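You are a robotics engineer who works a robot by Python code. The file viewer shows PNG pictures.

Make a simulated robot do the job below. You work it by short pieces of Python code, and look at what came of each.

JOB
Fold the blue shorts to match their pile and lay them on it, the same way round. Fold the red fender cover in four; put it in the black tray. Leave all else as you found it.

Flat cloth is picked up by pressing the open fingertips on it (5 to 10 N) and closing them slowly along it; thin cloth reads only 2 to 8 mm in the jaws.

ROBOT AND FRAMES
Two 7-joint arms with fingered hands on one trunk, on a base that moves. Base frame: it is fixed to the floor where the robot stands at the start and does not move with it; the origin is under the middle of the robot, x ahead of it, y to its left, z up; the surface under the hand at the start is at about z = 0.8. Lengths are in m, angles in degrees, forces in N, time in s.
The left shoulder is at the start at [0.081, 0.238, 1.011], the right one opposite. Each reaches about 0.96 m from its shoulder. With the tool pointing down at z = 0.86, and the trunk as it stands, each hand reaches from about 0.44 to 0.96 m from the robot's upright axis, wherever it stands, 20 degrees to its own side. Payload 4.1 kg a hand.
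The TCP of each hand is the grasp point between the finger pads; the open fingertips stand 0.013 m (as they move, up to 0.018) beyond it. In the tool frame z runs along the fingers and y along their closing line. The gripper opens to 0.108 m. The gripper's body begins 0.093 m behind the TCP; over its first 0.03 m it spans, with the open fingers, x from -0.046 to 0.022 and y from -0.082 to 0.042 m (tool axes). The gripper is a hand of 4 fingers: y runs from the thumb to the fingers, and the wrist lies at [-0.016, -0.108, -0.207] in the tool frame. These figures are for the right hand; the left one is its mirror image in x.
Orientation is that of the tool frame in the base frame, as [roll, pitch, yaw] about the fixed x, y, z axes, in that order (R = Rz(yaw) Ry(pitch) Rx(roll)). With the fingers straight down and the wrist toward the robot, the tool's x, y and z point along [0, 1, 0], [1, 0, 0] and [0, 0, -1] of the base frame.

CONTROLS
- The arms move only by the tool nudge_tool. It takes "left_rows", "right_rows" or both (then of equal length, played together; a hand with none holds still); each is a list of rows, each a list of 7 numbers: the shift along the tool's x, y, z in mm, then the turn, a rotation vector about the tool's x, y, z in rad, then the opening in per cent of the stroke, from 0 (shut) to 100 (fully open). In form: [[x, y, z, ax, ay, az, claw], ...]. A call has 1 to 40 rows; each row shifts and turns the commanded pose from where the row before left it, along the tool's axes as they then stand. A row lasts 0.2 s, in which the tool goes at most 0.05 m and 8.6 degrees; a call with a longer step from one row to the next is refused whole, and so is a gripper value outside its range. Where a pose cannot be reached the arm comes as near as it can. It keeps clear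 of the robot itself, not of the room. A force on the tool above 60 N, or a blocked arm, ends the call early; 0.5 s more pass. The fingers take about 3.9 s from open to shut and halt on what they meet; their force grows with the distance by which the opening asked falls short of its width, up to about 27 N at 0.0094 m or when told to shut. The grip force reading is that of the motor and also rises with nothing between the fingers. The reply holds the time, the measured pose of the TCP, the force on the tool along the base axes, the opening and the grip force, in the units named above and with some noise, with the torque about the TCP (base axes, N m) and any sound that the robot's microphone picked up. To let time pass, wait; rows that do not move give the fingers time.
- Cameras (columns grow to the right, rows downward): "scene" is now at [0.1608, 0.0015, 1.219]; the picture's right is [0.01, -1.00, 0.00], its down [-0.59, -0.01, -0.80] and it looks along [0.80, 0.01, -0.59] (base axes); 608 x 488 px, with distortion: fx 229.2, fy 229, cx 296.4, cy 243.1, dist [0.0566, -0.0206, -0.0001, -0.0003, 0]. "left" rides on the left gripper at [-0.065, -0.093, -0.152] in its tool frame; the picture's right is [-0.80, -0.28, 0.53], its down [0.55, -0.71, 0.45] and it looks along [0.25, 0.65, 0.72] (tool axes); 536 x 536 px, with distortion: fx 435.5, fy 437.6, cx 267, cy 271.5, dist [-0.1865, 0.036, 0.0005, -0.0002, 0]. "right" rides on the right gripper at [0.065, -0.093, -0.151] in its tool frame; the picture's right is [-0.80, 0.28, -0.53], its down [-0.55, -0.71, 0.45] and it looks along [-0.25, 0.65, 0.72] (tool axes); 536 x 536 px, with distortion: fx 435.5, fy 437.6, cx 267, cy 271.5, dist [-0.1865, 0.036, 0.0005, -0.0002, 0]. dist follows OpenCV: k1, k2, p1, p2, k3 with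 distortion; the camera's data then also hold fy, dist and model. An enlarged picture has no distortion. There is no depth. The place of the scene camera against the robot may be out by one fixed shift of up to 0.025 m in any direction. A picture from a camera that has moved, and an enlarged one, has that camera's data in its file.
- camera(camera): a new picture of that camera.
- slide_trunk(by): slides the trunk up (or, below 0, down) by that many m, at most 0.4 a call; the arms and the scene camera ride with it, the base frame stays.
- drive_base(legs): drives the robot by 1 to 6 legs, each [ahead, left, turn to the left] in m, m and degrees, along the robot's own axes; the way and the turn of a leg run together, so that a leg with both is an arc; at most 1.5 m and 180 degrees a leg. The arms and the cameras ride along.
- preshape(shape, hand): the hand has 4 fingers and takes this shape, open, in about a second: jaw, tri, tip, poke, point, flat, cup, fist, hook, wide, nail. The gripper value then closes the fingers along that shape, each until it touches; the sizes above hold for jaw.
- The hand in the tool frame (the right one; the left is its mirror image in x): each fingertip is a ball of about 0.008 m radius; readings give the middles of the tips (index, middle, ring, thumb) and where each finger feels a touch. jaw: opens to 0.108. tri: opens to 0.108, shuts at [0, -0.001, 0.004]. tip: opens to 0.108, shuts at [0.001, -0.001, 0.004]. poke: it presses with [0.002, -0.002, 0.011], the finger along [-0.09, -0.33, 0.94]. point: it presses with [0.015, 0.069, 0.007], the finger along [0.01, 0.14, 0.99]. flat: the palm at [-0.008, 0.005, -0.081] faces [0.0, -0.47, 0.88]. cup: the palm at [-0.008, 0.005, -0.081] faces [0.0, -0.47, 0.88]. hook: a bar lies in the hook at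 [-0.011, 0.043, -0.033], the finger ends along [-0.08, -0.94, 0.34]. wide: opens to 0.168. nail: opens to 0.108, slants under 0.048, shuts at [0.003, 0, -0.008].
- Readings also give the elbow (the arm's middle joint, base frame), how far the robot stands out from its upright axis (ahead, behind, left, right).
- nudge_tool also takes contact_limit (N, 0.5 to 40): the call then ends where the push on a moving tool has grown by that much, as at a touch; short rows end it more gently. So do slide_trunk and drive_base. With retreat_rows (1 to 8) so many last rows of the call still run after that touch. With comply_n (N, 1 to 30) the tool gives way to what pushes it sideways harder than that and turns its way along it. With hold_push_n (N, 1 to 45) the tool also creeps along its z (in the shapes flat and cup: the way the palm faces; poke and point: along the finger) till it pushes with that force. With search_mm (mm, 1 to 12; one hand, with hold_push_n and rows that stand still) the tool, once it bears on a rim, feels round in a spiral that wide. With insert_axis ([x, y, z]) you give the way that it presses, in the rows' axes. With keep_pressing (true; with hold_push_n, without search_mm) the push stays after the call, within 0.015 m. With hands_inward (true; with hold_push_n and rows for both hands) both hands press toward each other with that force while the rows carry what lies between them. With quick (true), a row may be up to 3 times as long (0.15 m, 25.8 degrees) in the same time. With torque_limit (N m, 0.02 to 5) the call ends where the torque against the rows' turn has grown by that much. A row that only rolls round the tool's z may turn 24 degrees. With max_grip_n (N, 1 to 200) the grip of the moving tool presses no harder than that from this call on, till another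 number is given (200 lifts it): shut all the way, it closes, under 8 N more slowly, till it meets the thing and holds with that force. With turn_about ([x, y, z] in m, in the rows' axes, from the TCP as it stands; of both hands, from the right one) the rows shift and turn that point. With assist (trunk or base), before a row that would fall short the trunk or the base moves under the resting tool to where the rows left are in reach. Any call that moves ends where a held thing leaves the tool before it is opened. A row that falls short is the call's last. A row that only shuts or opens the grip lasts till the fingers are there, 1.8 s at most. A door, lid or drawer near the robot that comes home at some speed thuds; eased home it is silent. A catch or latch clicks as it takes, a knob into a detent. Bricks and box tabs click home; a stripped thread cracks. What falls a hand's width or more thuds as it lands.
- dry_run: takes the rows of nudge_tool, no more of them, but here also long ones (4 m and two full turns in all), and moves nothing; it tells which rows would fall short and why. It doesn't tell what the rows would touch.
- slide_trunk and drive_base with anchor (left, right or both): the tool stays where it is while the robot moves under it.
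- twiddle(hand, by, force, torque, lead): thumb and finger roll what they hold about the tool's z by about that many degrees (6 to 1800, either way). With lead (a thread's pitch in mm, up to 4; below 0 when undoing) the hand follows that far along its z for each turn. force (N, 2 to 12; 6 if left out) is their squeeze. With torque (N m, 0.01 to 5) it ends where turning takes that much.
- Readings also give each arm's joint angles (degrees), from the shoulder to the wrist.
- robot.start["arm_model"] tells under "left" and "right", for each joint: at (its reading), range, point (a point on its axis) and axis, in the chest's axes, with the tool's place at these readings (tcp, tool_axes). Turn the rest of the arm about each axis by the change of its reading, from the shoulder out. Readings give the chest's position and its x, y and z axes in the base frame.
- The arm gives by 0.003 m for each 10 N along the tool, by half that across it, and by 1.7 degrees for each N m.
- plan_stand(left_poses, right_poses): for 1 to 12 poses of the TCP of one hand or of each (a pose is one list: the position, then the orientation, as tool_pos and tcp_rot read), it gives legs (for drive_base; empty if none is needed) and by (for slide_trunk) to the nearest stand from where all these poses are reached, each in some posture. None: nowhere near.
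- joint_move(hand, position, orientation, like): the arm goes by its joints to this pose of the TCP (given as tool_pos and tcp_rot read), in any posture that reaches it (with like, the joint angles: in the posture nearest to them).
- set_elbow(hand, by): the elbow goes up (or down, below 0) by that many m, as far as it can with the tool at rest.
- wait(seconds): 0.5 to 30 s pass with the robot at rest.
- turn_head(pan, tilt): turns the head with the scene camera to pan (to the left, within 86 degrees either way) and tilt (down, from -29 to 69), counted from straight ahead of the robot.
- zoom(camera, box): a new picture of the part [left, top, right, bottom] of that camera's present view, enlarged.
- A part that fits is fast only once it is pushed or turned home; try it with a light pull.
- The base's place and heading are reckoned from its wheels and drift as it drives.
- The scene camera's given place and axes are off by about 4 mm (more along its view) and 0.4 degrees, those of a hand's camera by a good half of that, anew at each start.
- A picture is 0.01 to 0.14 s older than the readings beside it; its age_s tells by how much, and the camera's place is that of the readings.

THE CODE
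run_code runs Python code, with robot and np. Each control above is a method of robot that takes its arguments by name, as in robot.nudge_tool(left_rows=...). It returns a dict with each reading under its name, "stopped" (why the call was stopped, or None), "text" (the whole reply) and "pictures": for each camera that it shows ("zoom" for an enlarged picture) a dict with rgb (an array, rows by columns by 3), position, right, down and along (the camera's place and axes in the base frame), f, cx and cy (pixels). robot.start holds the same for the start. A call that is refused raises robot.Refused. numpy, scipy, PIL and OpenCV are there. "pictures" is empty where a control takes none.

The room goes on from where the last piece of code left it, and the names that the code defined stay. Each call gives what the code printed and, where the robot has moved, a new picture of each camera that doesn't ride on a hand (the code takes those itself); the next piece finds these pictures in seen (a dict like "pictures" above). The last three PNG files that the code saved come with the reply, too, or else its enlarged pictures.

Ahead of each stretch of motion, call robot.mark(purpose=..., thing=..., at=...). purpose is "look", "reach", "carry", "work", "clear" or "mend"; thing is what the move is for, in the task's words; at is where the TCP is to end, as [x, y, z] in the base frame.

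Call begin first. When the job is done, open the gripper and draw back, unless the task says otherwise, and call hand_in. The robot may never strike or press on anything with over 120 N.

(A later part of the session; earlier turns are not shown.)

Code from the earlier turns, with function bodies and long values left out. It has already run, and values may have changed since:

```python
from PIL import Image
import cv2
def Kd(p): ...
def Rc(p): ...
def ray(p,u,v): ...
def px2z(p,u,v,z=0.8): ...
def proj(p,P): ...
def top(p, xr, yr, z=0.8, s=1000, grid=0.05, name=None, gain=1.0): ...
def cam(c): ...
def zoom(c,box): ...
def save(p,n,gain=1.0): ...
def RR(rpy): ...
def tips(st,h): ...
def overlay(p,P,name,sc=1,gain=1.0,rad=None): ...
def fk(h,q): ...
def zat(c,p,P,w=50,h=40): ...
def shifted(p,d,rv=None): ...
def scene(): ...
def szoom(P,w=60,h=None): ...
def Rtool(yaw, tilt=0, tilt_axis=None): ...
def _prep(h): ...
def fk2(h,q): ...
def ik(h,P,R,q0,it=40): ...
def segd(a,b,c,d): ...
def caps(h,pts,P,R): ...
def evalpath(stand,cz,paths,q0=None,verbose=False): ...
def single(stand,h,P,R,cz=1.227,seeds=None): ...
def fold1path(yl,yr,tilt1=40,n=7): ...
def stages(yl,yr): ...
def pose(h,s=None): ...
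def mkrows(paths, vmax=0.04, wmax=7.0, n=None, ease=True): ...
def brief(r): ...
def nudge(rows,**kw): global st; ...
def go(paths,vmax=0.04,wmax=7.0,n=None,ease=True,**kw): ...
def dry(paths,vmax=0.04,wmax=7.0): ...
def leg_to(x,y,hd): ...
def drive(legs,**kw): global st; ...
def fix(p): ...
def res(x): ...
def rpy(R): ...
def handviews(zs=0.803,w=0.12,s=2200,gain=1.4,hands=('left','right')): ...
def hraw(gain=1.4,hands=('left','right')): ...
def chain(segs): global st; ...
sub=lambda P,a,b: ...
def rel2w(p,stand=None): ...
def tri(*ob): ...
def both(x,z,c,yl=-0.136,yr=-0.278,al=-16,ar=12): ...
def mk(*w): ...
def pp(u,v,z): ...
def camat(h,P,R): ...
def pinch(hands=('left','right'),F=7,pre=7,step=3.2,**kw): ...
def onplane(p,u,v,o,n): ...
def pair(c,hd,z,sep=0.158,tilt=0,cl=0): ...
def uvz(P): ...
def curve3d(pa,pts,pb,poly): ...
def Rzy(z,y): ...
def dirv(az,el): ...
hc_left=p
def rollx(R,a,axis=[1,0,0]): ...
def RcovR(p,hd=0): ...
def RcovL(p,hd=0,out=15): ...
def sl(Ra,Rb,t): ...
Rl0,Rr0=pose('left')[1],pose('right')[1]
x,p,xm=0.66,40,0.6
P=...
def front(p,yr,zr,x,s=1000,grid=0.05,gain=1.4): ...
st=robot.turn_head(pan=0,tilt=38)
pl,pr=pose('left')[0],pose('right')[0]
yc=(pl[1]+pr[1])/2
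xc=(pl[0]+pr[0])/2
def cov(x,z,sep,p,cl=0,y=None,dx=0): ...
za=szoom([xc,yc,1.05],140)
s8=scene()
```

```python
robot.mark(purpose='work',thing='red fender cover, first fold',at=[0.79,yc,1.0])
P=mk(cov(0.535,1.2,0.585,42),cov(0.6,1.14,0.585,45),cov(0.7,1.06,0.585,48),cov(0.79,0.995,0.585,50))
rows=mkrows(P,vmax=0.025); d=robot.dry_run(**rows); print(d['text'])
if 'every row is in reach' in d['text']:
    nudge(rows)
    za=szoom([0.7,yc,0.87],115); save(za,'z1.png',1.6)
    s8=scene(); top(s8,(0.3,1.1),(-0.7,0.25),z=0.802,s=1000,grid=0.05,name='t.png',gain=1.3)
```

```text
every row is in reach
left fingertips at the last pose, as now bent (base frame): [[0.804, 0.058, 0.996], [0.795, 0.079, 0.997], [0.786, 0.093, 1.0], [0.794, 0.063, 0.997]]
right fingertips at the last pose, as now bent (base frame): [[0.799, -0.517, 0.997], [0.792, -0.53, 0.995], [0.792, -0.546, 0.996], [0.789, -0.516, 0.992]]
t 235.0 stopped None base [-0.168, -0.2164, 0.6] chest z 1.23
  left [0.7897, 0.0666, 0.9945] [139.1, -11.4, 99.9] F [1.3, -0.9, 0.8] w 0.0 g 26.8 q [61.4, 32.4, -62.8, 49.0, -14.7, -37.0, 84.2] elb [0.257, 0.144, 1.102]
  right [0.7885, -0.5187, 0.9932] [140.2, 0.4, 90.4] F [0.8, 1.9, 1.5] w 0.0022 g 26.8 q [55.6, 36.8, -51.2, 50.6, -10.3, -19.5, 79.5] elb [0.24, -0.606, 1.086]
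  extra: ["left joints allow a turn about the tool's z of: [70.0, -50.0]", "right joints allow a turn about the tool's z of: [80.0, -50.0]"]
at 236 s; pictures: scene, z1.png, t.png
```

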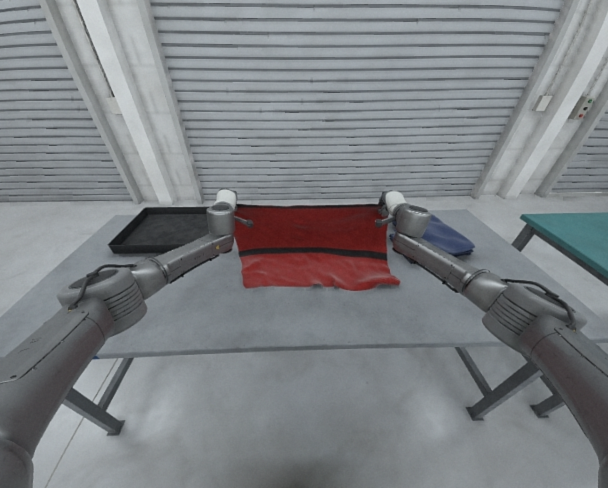

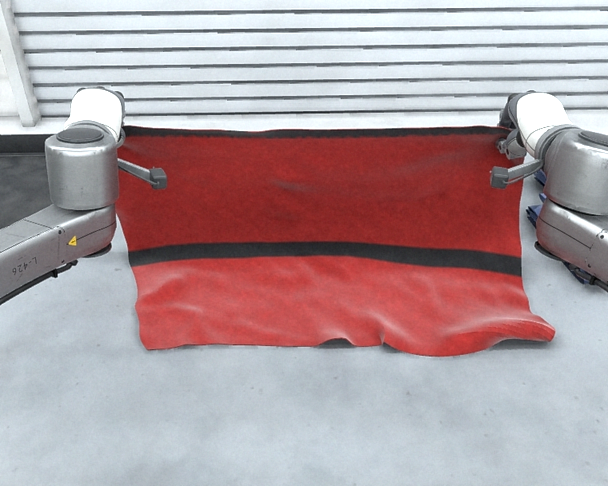

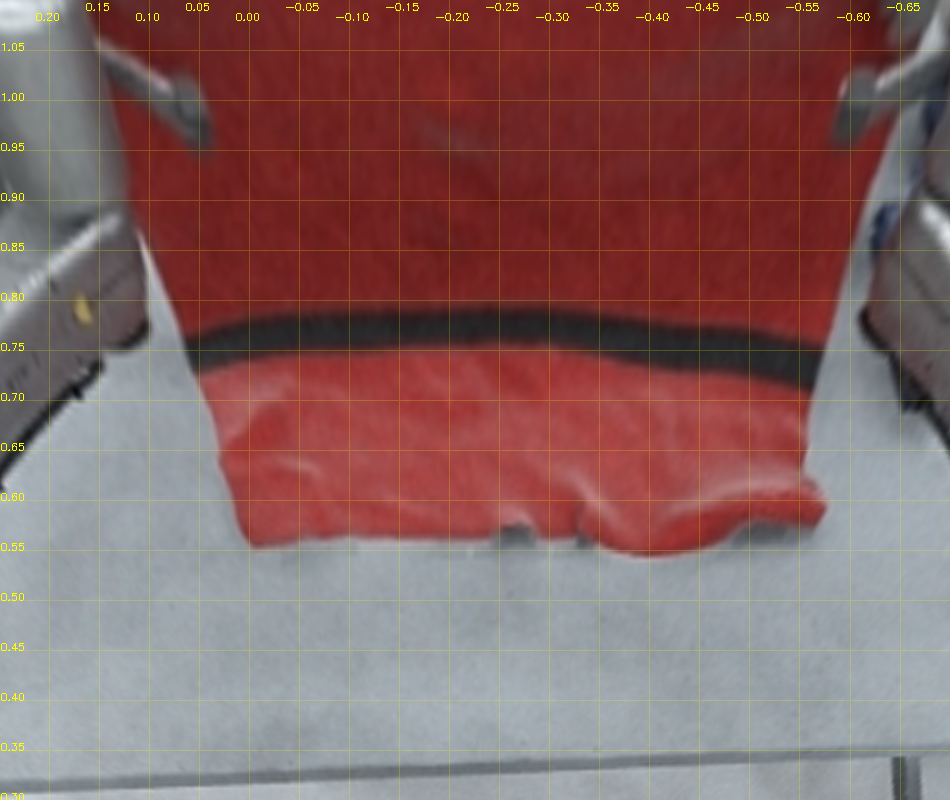

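```python
za=szoom([0.65,0.0,0.82],32); save(za,'z1.png',1.6)
zb_=szoom([0.63,-0.5,0.82],36); save(zb_,'z2.png',1.6)
hraw()
```

```text
at 236 s; pictures: z1.png, z2.png, h.png
```

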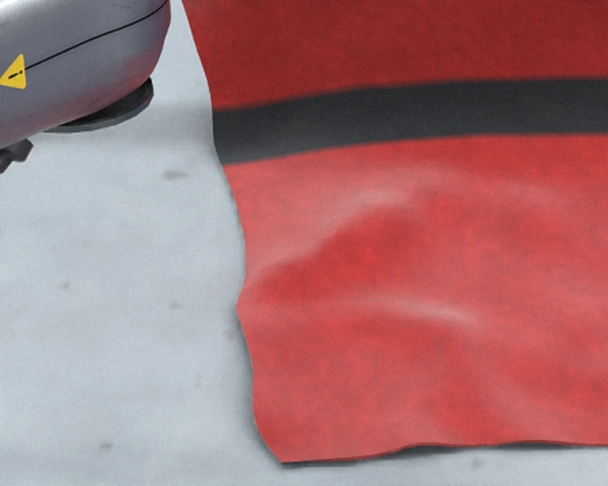

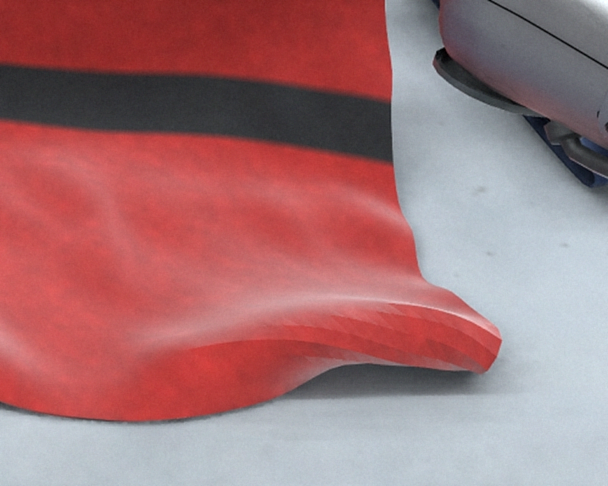

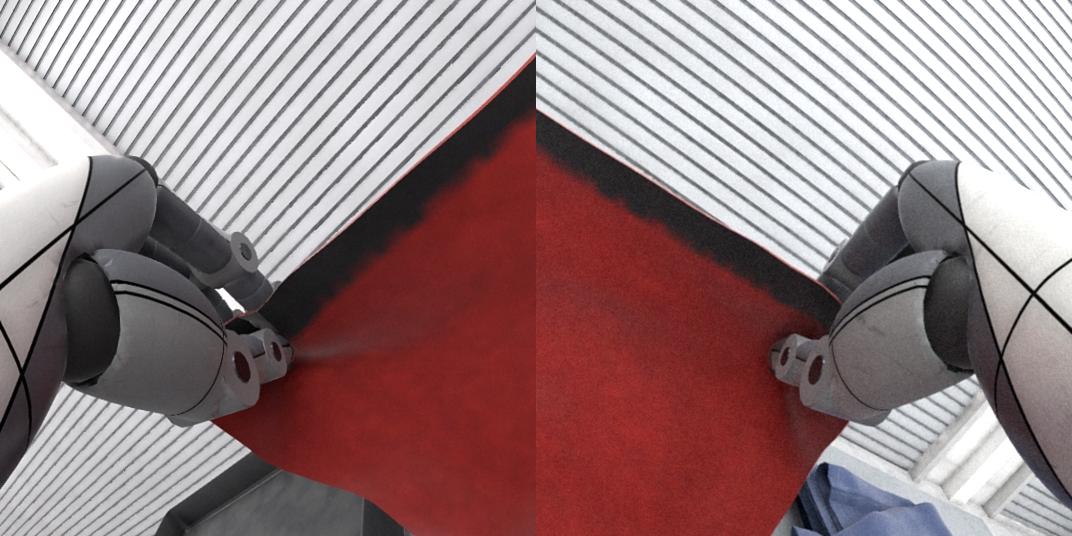

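```python
robot.mark(purpose='mend',thing='red fender cover, corner curled under',at=[0.79,-0.212,1.25])
yc=-0.212
P=mk(cov(0.795,1.12,0.583,45,y=-0.22),cov(0.795,1.25,0.583,42))
rows=mkrows(P,vmax=0.03); d=robot.dry_run(**rows); print(d['text'])
if 'every row is in reach' in d['text']:
    nudge(rows)
    za=szoom([0.8,yc,1.03],110); save(za,'z1.png',1.6)
    s8=scene(); Image.fromarray(front(s8,(-0.65,0.2),(0.75,1.35),0.805)).save('t.png')
```

```text
every row is in reach
left fingertips at the last pose, as now bent (base frame): [[0.809, 0.07, 1.253], [0.8, 0.092, 1.253], [0.79, 0.106, 1.255], [0.798, 0.076, 1.253]]
right fingertips at the last pose, as now bent (base frame): [[0.805, -0.502, 1.255], [0.798, -0.515, 1.252], [0.798, -0.531, 1.253], [0.794, -0.501, 1.249]]
t 238.7 stopped None base [-0.168, -0.2164, 0.6] chest z 1.2293
  left [0.7942, 0.0808, 1.25] [131.2, -9.8, 101.1] F [0.6, -0.8, 0.0] w 0.0 g 26.7 q [75.9, 43.1, -59.8, 62.7, 2.9, -45.2, 68.6] elb [0.27, 0.18, 1.218]
  right [0.7949, -0.5041, 1.2503] [132.3, 0.0, 89.9] F [0.7, 0.8, 0.1] w 0.001 g 26.7 q [74.4, 49.0, -60.0, 65.3, 11.7, -32.2, 72.0] elb [0.26, -0.639, 1.224]
  extra: ["left joints allow a turn about the tool's z of: [40.0, -70.0]", "right joints allow a turn about the tool's z of: [90.0, -60.0]"]
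at 240 s; pictures: scene, z1.png, t.png
```

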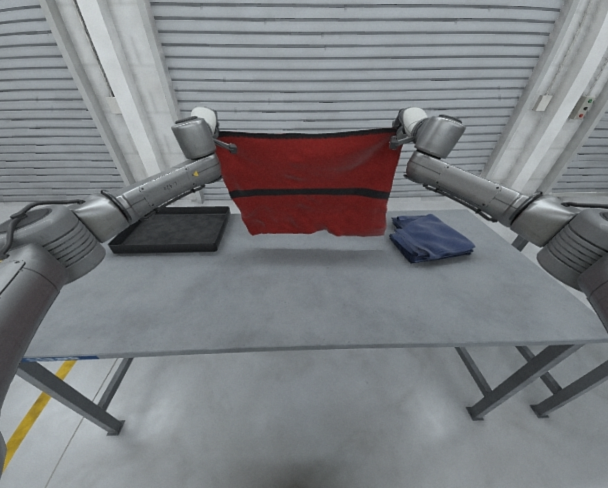

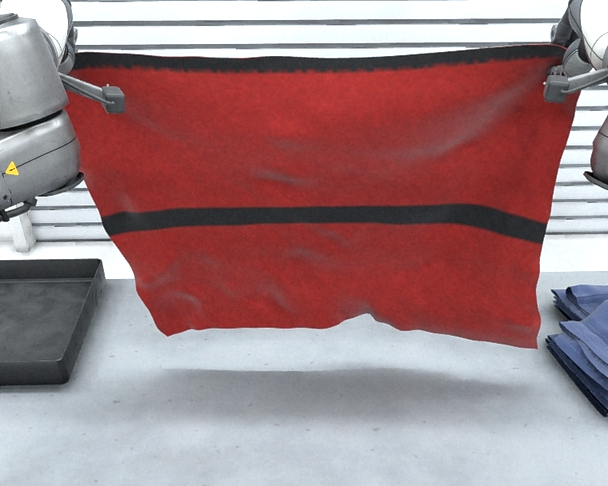

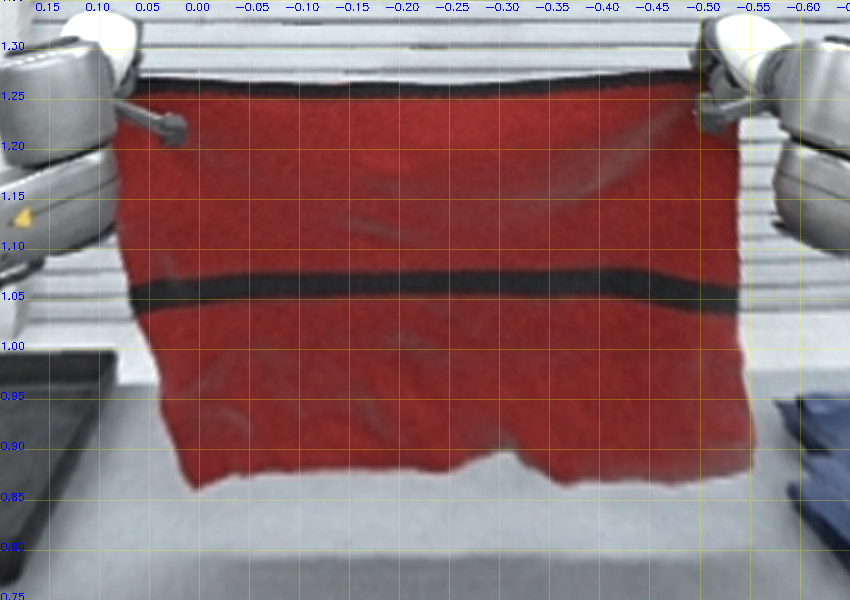

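```python
za=szoom([0.8,-0.5,0.92],32); save(za,'z1.png',1.7)
zb_=szoom([0.8,0.0,0.95],32); save(zb_,'z2.png',1.7)
```

```text
at 243 s; pictures: z1.png, z2.png
```

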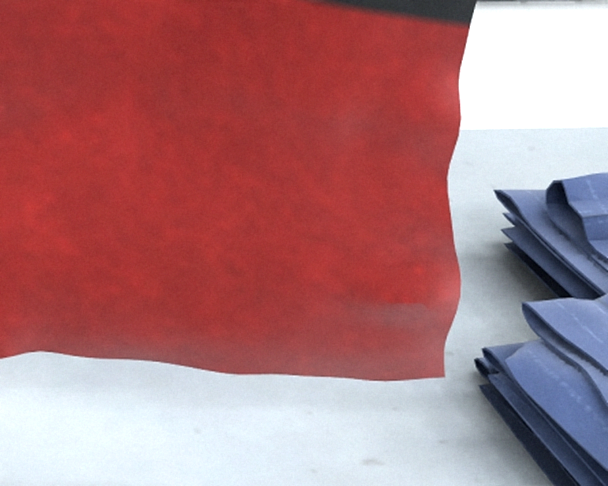

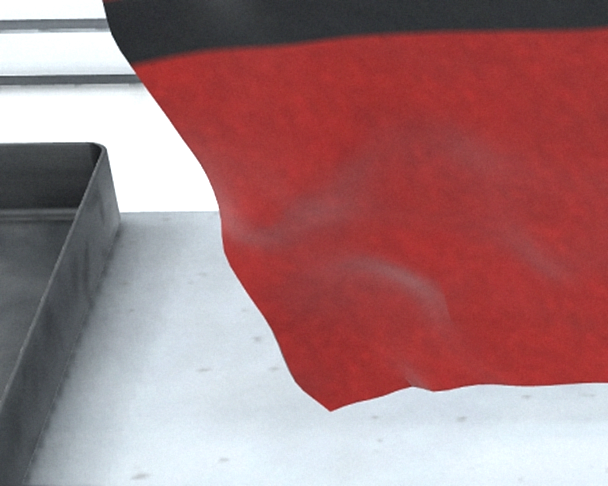

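```python
robot.mark(purpose='work',thing='red fender cover, first fold',at=[0.37,yc,0.955])
P=mk(cov(0.70,1.215,0.583,42),cov(0.57,1.12,0.583,46),cov(0.45,1.02,0.583,52),cov(0.37,0.955,0.583,56))
rows=mkrows(P,vmax=0.025); d=robot.dry_run(**rows); print(d['text'])
P2=mk(cov(0.42,0.96,0.583,68),cov(0.52,0.925,0.583,88),cov(0.6,0.835,0.583,108))
allrows=chain([(P,dict(vmax=0.045)),(P2,dict(vmax=0.04))]); print(robot.dry_run(**allrows)['text'])
if 'every row is in reach' in d['text']:
    nudge(rows)
    za=szoom([0.55,yc,0.85],125); save(za,'z1.png',1.6)
    s8=scene(); top(s8,(0.3,0.9),(-0.7,0.25),z=0.802,s=1000,grid=0.05,name='t.png',gain=1.3)
    hraw()
```

```text
every row is in reach
left fingertips at the last pose, as now bent (base frame): [[0.386, 0.071, 0.953], [0.377, 0.092, 0.956], [0.368, 0.106, 0.96], [0.376, 0.076, 0.956]]
right fingertips at the last pose, as now bent (base frame): [[0.383, -0.496, 0.954], [0.376, -0.513, 0.953], [0.375, -0.529, 0.955], [0.372, -0.499, 0.953]]
every row is in reach
left fingertips at the last pose, as now bent (base frame): [[0.611, 0.071, 0.822], [0.608, 0.092, 0.831], [0.605, 0.106, 0.84], [0.607, 0.076, 0.832]]
right fingertips at the last pose, as now bent (base frame): [[0.611, -0.496, 0.826], [0.606, -0.513, 0.831], [0.606, -0.529, 0.832], [0.602, -0.499, 0.834]]
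t 250.0 stopped None base [-0.168, -0.2164, 0.6] chest z 1.23
  left [0.372, 0.0797, 0.9529] [144.7, -12.3, 98.7] F [0.5, 0.0, 1.7] w 0.0 g 27.1 q [25.5, 65.2, -66.6, 135.6, -27.2, -84.6, 85.6] elb [0.039, 0.351, 1.076]
  right [0.3714, -0.502, 0.9529] [145.6, 0.0, 89.8] F [-0.6, 0.6, 1.2] w 0.001 g 27.3 q [17.5, 73.2, -59.0, 135.2, -28.2, -64.5, 98.6] elb [0.002, -0.807, 1.109]
  extra: ["left joints allow a turn about the tool's z of: [310.0, -100.0]", "right joints allow a turn about the tool's z of: [100.0, -330.0]"]
at 250 s; pictures: scene, z1.png, t.png, h.png
```

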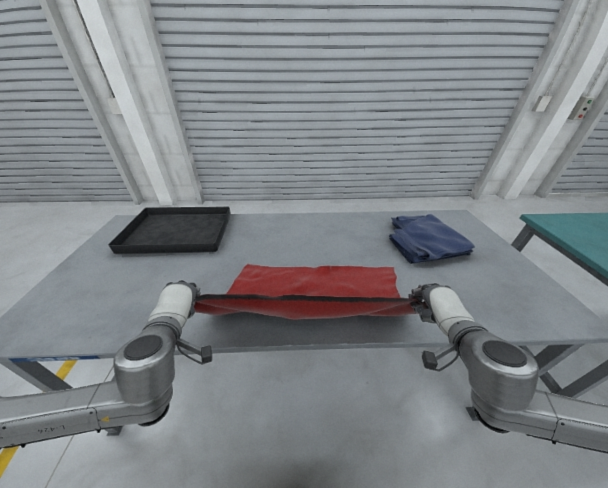

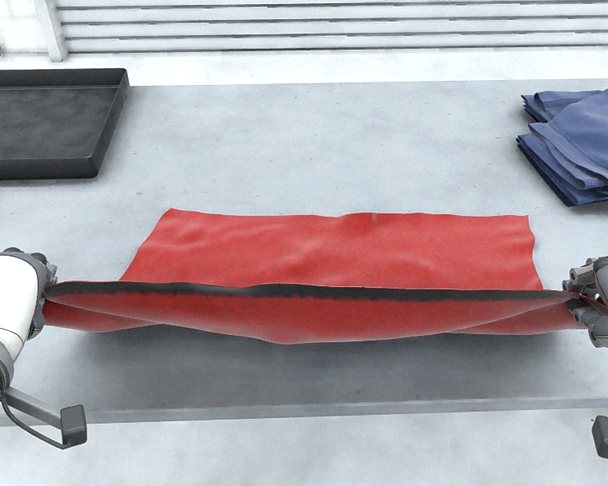

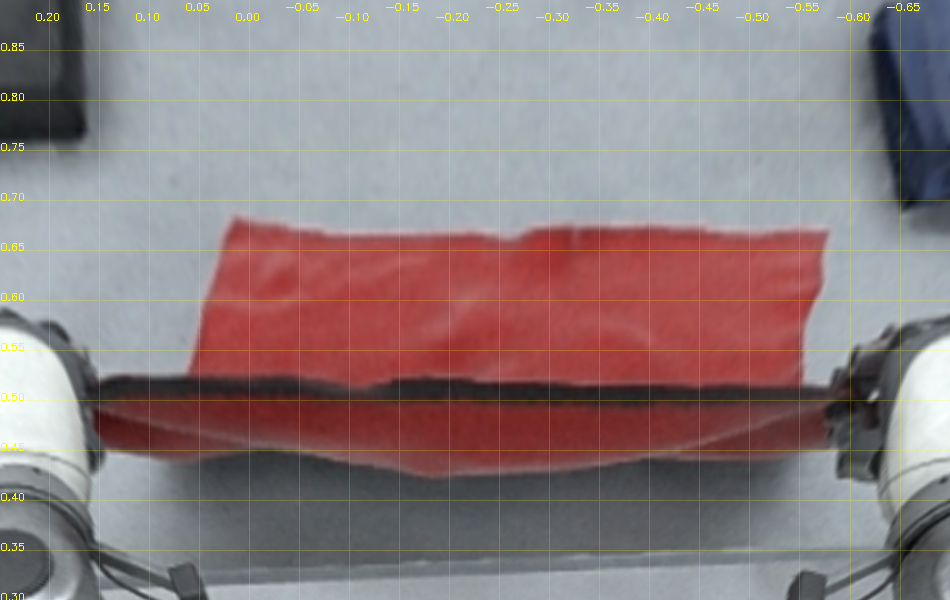

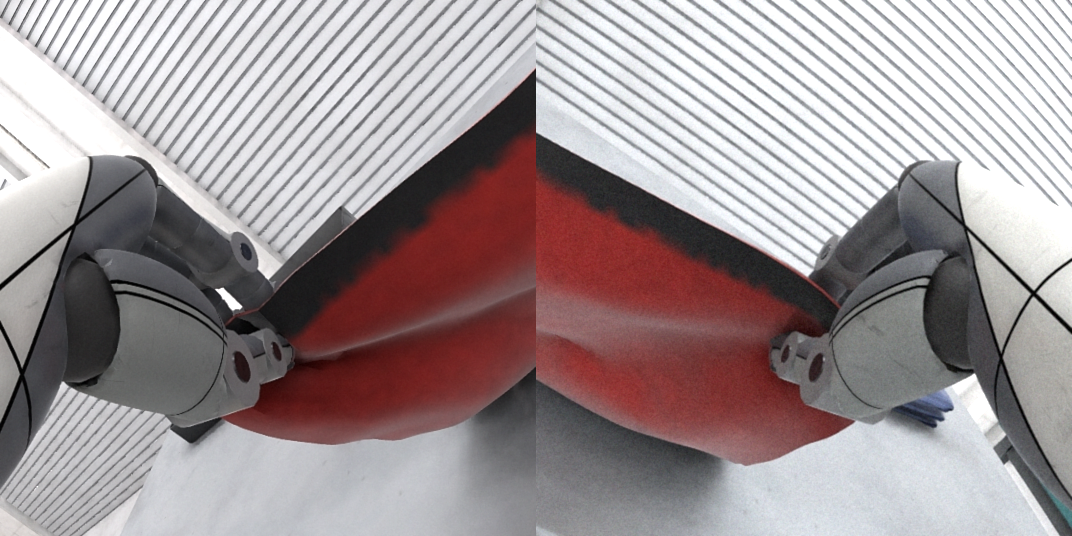

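```python
robot.mark(purpose='work',thing='red fender cover, first fold',at=[0.638,-0.265,0.835])
b=st['robot x, y, heading']; drive([leg_to(b[0]+0.11,b[1]-0.035,b[2])])
print((pose('left')[0]+pose('right')[0])/2)
P=mk(cov(0.55,0.935,0.582,78,y=-0.262,dx=0.003),cov(0.61,0.885,0.582,95,y=-0.268,dx=0.005),cov(0.638,0.838,0.582,108,y=-0.27,dx=0.007))
rows=mkrows(P,vmax=0.018,wmax=5); d=robot.dry_run(**rows); print(d['text'])
if 'every row is in reach' in d['text']:
    nudge(rows)
    za=szoom([0.55,-0.26,0.8],140); save(za,'z1.png',1.6)
    s8=scene(); top(s8,(0.3,0.9),(-0.7,0.25),z=0.805,s=1000,grid=0.05,name='t.png',gain=1.3)
    hraw()
```

```text
t 252.3 stopped None base [-0.0584, -0.2497, 0.6] chest z 1.2299
  left [0.4798, 0.0446, 0.9532] [145.0, -12.5, 98.7] F [-0.7, 0.1, 1.1] w 0.0 g 26.8 q [25.6, 65.2, -66.5, 135.7, -26.9, -84.8, 85.4] elb [0.147, 0.316, 1.076]
  right [0.4799, -0.5366, 0.9533] [145.6, 0.0, 89.8] F [-0.4, 1.5, 1.6] w 0.001 g 27.0 q [17.5, 73.2, -59.1, 135.3, -28.2, -64.6, 98.6] elb [0.111, -0.842, 1.109]
[ 0.47985 -0.246    0.95325]
every row is in reach
left fingertips at the last pose, as now bent (base frame): [[0.654, 0.011, 0.826], [0.651, 0.033, 0.835], [0.649, 0.047, 0.845], [0.65, 0.017, 0.837]]
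right fingertips at the last pose, as now bent (base frame): [[0.641, -0.555, 0.829], [0.635, -0.572, 0.834], [0.635, -0.588, 0.837], [0.633, -0.558, 0.837]]
t 257.0 stopped None base [-0.0584, -0.2497, 0.6] chest z 1.2291
  left [0.6463, 0.0205, 0.8384] [-161.5, -14.2, 85.3] F [-0.7, -0.2, -0.1] w 0.0 g 27.1 q [55.8, 43.6, -65.2, 86.6, 46.3, -79.4, 48.2] elb [0.328, 0.183, 1.1]
  right [0.6319, -0.5606, 0.8371] [-162.0, -0.1, 90.1] F [-2.4, 0.0, -0.1] w 0.0003 g 26.3 q [56.8, 57.2, -71.3, 91.4, 61.3, -61.6, 52.3] elb [0.302, -0.745, 1.148]
  extra: ["left joints allow a turn about the tool's z of: [80.0, -100.0]", "right joints allow a turn about the tool's z of: [110.0, -80.0]"]
at 257 s; pictures: scene, z1.png, t.png, h.png
```

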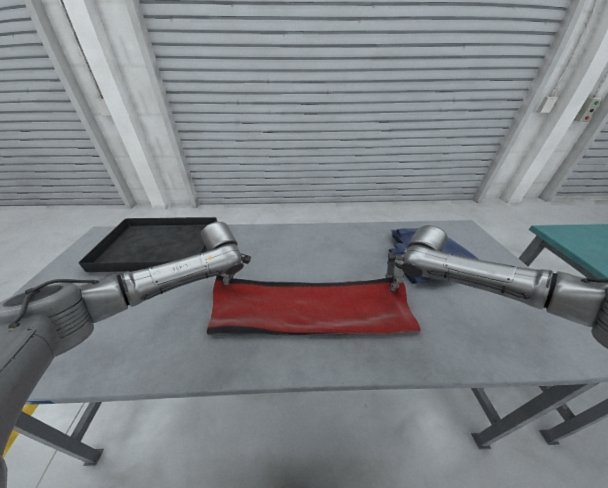

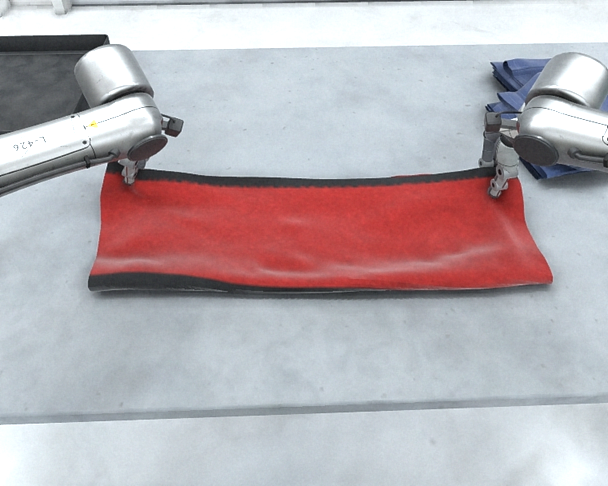

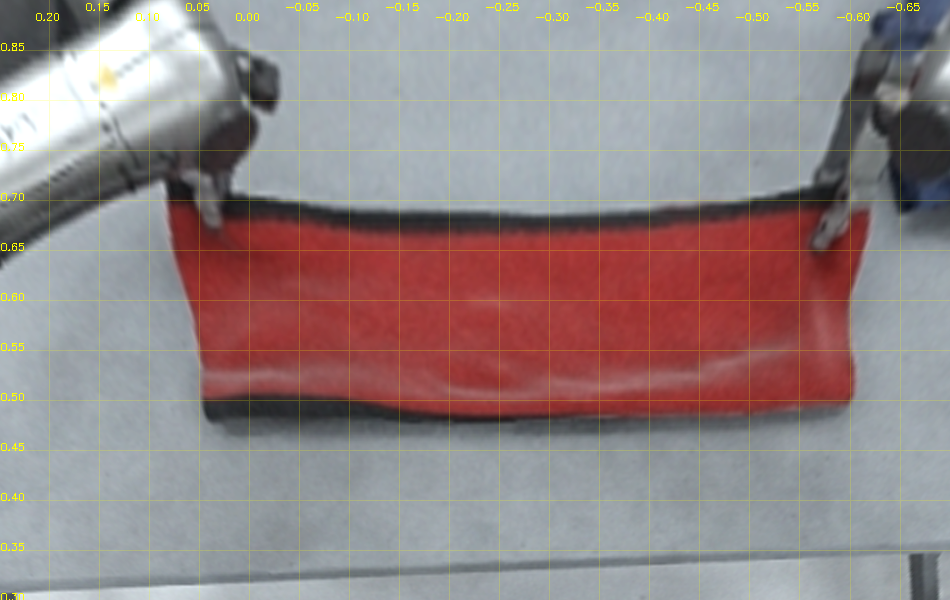

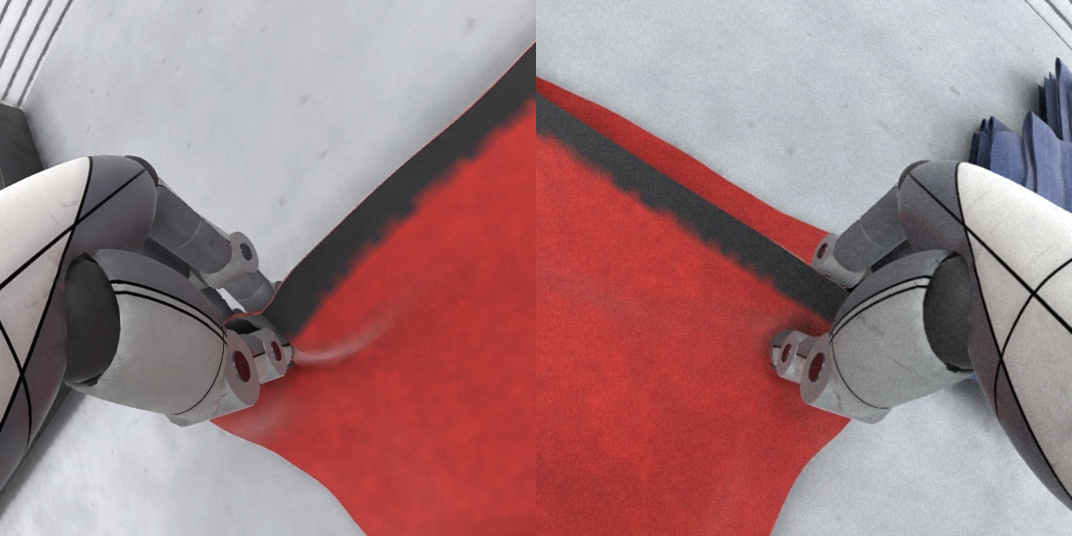

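```python
a=top(hc_left,(0.5,0.8),(-0.3,0.15),z=0.803,s=1200,gain=1.4,grid=0.05); b=top(hc_right,(0.5,0.8),(-0.7,-0.25),z=0.803,s=1200,gain=1.4,grid=0.05)
Image.fromarray(np.hstack([a[:358],b[:358]])).save('t.png')
za=szoom([0.6,0.03,0.81],42); save(za,'z1.png',1.7)
zb_=szoom([0.6,-0.57,0.81],42); save(zb_,'z2.png',1.7)
```

```text
at 257 s; pictures: t.png, z1.png, z2.png
```

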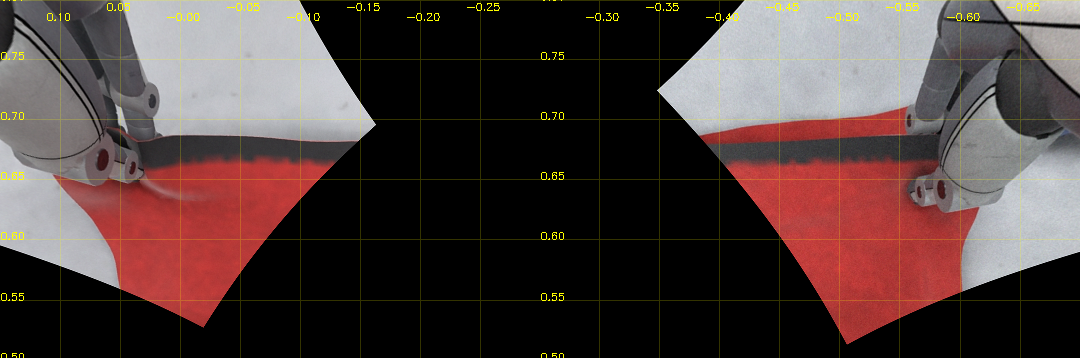

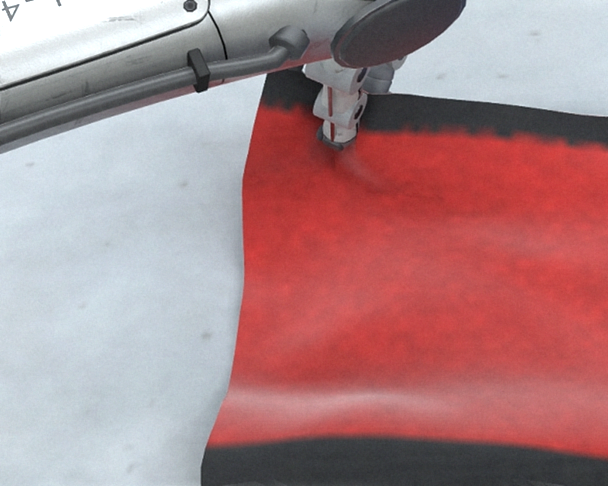

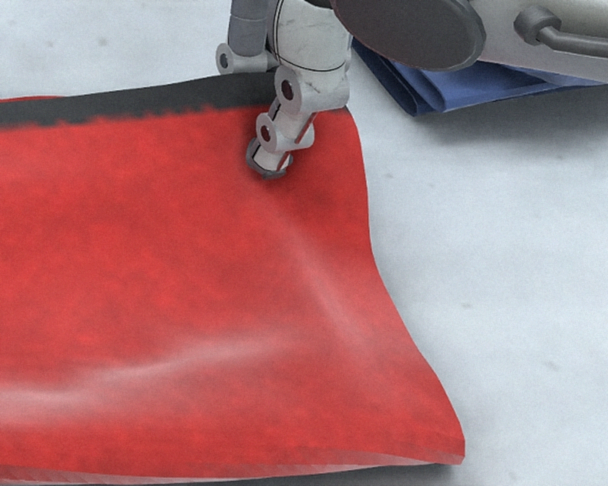

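```python
robot.mark(purpose='work',thing='red fender cover, matching the corners',at=[0.67,-0.546,0.815])
go(dict(right=[([0.662,-0.549,0.834],RcovR(106),0),([0.671,-0.546,0.822],RcovR(104),0)]),vmax=0.014)
nudge(dict(right_rows=[[0,0,0,0,0,0,0]]*6),hold_push_n=8,keep_pressing=True)
go(dict(left=[([0.607,-0.033,0.836],RcovL(104,out=8),0)]),vmax=0.016)
a=top(cam('left'),(0.5,0.8),(-0.3,0.15),z=0.803,s=1200,gain=1.4,grid=0.05); b=top(cam('right'),(0.5,0.8),(-0.7,-0.25),z=0.803,s=1200,gain=1.4,grid=0.05)
Image.fromarray(np.hstack([a[:358],b[:358]])).save('t.png')
za=szoom([0.6,0.0,0.81],42); save(za,'z1.png',1.7)
zb_=szoom([0.55,-0.26,0.8],140); save(zb_,'z2.png',1.6)
```

```text
rows 6
t 259.0 stopped None base [-0.0584, -0.2497, 0.6] chest z 1.2291
  left [0.6462, 0.0206, 0.8386] [-161.5, -14.2, 85.3] F [-0.7, 0.4, 0.4] w 0.0 g 27.2 q [55.8, 43.6, -65.2, 86.7, 46.3, -79.4, 48.2] elb [0.328, 0.183, 1.1]
  right [0.6706, -0.5469, 0.8214] [-166.1, 0.0, 90.0] F [-1.8, 0.5, 1.1] w 0.0003 g 26.6 q [56.9, 51.9, -71.4, 83.9, 57.1, -57.9, 51.9] elb [0.318, -0.719, 1.13]
  extra: ["right joints allow a turn about the tool's z of: [100.0, -70.0]"]
t 260.8 stopped None base [-0.0584, -0.2497, 0.6] chest z 1.2292
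  left [0.6456, 0.0208, 0.8387] [-161.6, -14.2, 85.4] F [-0.7, 0.4, 0.4] w 0.0 g 27.3 q [55.8, 43.6, -65.2, 86.6, 46.3, -79.3, 48.2] elb [0.328, 0.183, 1.1]
  right [0.6699, -0.5462, 0.8161] [-166.5, -0.1, 90.0] F [-1.2, -0.9, 9.5] w 0.0006 g 27.0 q [56.3, 51.6, -71.4, 83.6, 56.2, -57.2, 52.3] elb [0.317, -0.719, 1.126]
  extra: ['left_mean force: [-0.67, 0.49, 0.42]', 'right_mean force: [-1.08, -0.37, 5.68]', 'right_still pressing with: 8', "right joints allow a turn about the tool's z of: [100.0, -70.0]"]
rows 6
t 262.5 stopped None base [-0.0584, -0.2497, 0.6] chest z 1.2298
  left [0.6065, -0.0325, 0.8361] [-165.9, -8.0, 88.0] F [0.5, 1.2, 0.6] w 0.0 g 27.1 q [51.1, 44.5, -63.6, 98.6, 41.5, -79.7, 59.7] elb [0.309, 0.196, 1.08]
  right [0.6699, -0.5462, 0.8162] [-166.4, -0.1, 90.0] F [-1.2, -0.8, 7.8] w 0.0006 g 27.2 q [56.2, 51.5, -71.4, 83.6, 56.2, -57.2, 52.3] elb [0.317, -0.719, 1.126]
  extra: ['right_still pressing with: 8', "left joints allow a turn about the tool's z of: [120.0, -120.0]"]
at 262 s; pictures: scene, t.png, z1.png, z2.png
```

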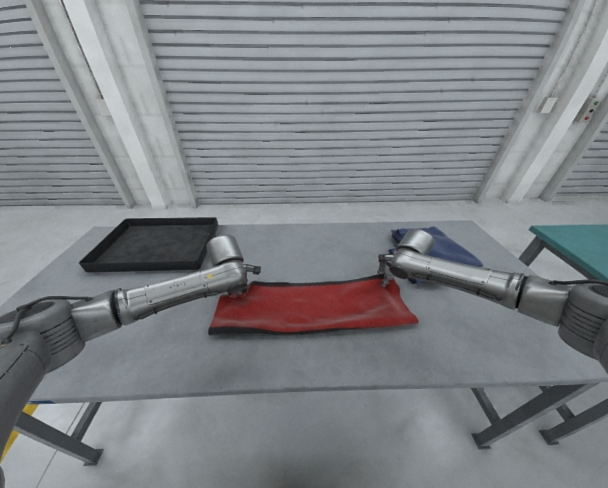

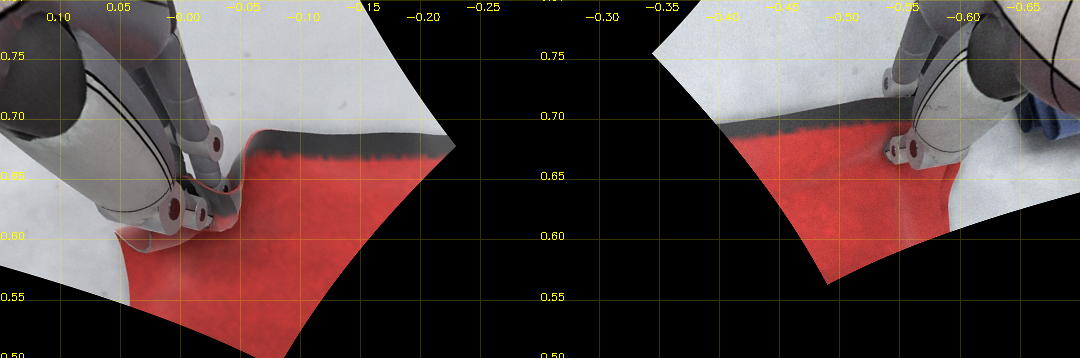

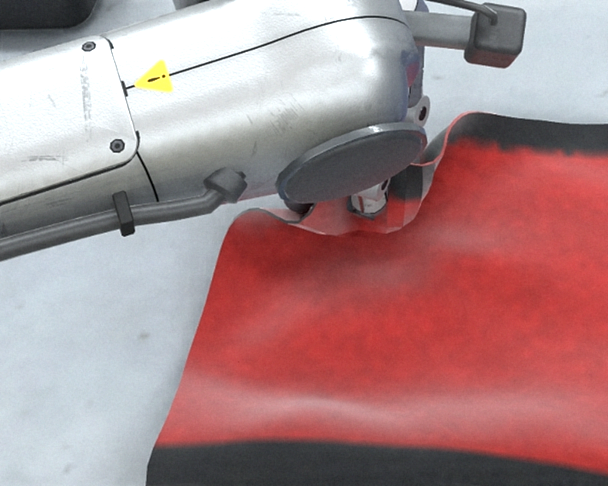

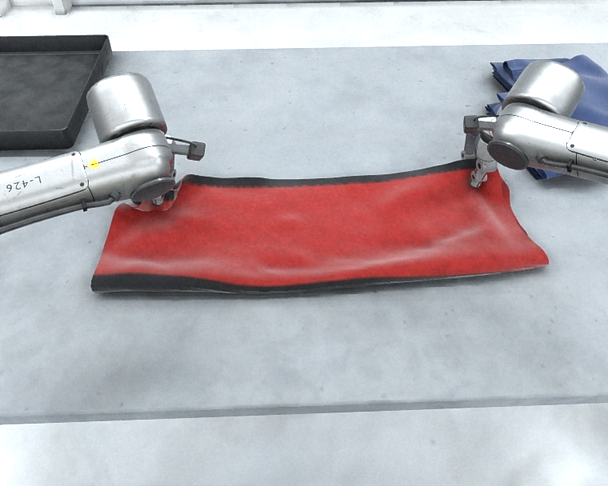

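```python
robot.mark(purpose='work',thing='red fender cover, matching the corners',at=[0.625,0.03,0.816])
go(dict(left=[([0.606,-0.033,0.823],RcovL(104,out=8),0)]),n=2,ease=False)
R0=pose('left')[1]; dd=(R0.T@np.array([0.0018,0.006,0])*1000).tolist()
nudge(dict(left_rows=[[0,0,0,0,0,0,0]]*5+[[*dd,0,0,0,0]]*8+[[0,0,0,0,0,0,0]]*2),hold_push_n=8,keep_pressing=True)
a=top(cam('left'),(0.5,0.8),(-0.3,0.15),z=0.803,s=1200,gain=1.4,grid=0.05); b=top(cam('right'),(0.5,0.8),(-0.7,-0.25),z=0.803,s=1200,gain=1.4,grid=0.05)
Image.fromarray(np.hstack([a[:358],b[:358]])).save('t.png')
za=szoom([0.6,0.0,0.81],42); save(za,'z1.png',1.7)
zb_=szoom([0.55,-0.26,0.8],140); save(zb_,'z2.png',1.6)
```

```text
rows 2
t 263.4 stopped None base [-0.0584, -0.2497, 0.6] chest z 1.2299
  left [0.6062, -0.0333, 0.8235] [-165.8, -7.5, 87.9] F [-0.8, 0.7, 1.4] w 0.0 g 27.0 q [50.2, 43.9, -63.9, 97.5, 40.7, -78.2, 59.5] elb [0.306, 0.194, 1.074]
  right [0.6699, -0.5462, 0.8162] [-166.4, -0.1, 90.0] F [-0.8, -0.4, 7.7] w 0.0006 g 26.8 q [56.2, 51.5, -71.4, 83.6, 56.2, -57.2, 52.3] elb [0.317, -0.719, 1.126]
  extra: ['right_still pressing with: 8', "left joints allow a turn about the tool's z of: [110.0, -120.0]"]
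t 266.9 stopped None base [-0.0584, -0.2497, 0.6] chest z 1.2299
  left [0.6191, 0.0132, 0.82] [-166.0, -7.2, 87.8] F [-0.3, -4.9, 5.7] w 0.0 g 27.1 q [49.0, 47.2, -62.3, 94.6, 42.6, -73.7, 54.4] elb [0.294, 0.213, 1.08]
  right [0.6699, -0.5458, 0.8162] [-166.5, -0.1, 90.0] F [-1.1, 0.6, 9.3] w 0.0006 g 26.8 q [56.2, 51.4, -71.4, 83.5, 56.2, -57.1, 52.3] elb [0.318, -0.718, 1.126]
  extra: ['left_mean force: [-0.46, -4.81, 5.69]', 'left_still pressing with: 8', 'right_mean force: [-0.94, 0.66, 9.16]', 'right_still pressing with: 8', "left joints allow a turn about the tool's z of: [100.0, -120.0]"]
at 267 s; pictures: scene, t.png, z1.png, z2.png
```

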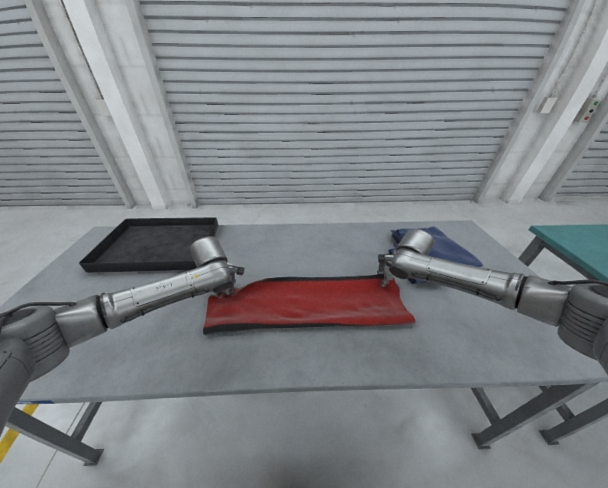

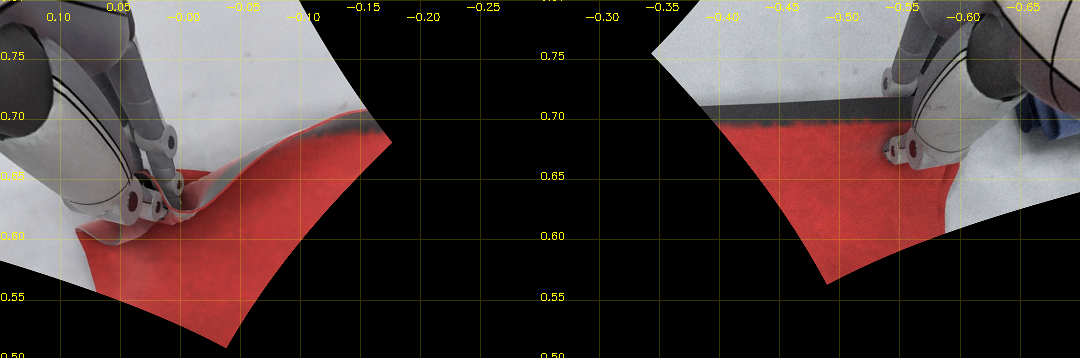

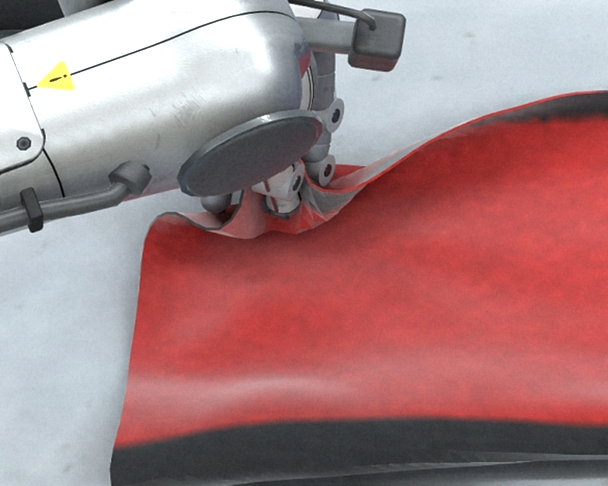

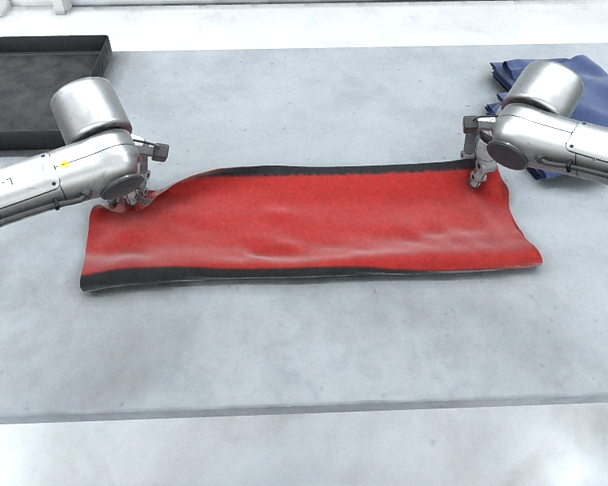

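```python
dd=(pose('left')[1].T@np.array([0.001,0.005,0])*1000).tolist()
nudge(dict(left_rows=[[*dd,0,0,0,0]]*4+[[0,0,0,0,0,0,0]]*2),hold_push_n=8)
p0=pose('left')[0]
P=dict(left=[(p0+[0,-0.003,0.04],RcovL(102,out=8),0),([0.575,0.012,0.915],RcovL(92,out=8),0),([0.515,-0.005,0.955],RcovL(82,out=8),0)])
rows=mkrows(P,vmax=0.02); d=robot.dry_run(**rows); print(d['text'])
if 'every row is in reach' in d['text']:
    nudge(rows)
    hc_left=cam('left'); hc_right=cam('right')
    a=top(hc_left,(0.45,0.8),(-0.3,0.15),z=0.803,s=1200,gain=1.4,grid=0.05); b=top(hc_right,(0.45,0.8),(-0.7,-0.25),z=0.803,s=1200,gain=1.4,grid=0.05)
    Image.fromarray(np.hstack([a[:418],b[:418]])).save('t.png')
    s8=scene(); top(s8,(0.3,0.9),(-0.7,0.25),z=0.803,s=1000,grid=0.05,name='t2.png',gain=1.3)
    zb_=szoom([0.55,-0.2,0.8],140); save(zb_,'z2.png',1.6)
```

```text
t 268.6 stopped None base [-0.0584, -0.2497, 0.6] chest z 1.2299
  left [0.6228, 0.032, 0.8202] [-166.0, -7.1, 87.6] F [-1.6, -6.5, 5.7] w 0.0 g 27.2 q [48.6, 48.6, -61.6, 93.6, 43.6, -72.2, 52.3] elb [0.29, 0.221, 1.083]
  right [0.6695, -0.5441, 0.8162] [-166.5, -0.3, 90.1] F [-1.3, 4.1, 7.7] w 0.0006 g 26.8 q [56.2, 51.4, -71.3, 83.6, 56.2, -57.1, 52.3] elb [0.318, -0.718, 1.126]
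  extra: ['left_mean force: [-1.49, -6.36, 5.46]', 'right_mean force: [-1.21, 4.06, 7.66]', 'right_still pressing with: 8', "left joints allow a turn about the tool's z of: [100.0, -120.0]"]
every row is in reach
left fingertips at the last pose, as now bent (base frame): [[0.528, -0.015, 0.945], [0.522, 0.008, 0.949], [0.516, 0.023, 0.955], [0.52, -0.008, 0.952]]
t 271.9 stopped None base [-0.0584, -0.2497, 0.6] chest z 1.2297
  left [0.515, -0.003, 0.952] [172.4, -8.3, 91.7] F [-0.1, 0.3, -0.5] w 0.0 g 26.6 q [40.6, 59.9, -57.9, 134.0, 19.5, -88.9, 74.2] elb [0.229, 0.283, 1.099]
  right [0.6698, -0.5453, 0.8162] [-166.5, -0.2, 90.0] F [-0.7, 0.9, 8.4] w 0.0003 g 27.1 q [56.2, 51.5, -71.3, 83.5, 56.2, -57.1, 52.2] elb [0.317, -0.718, 1.126]
  extra: ['right_still pressing with: 8', "left joints allow a turn about the tool's z of: [260.0, -30.0]"]
at 272 s; pictures: scene, t.png, t2.png, z2.png
```

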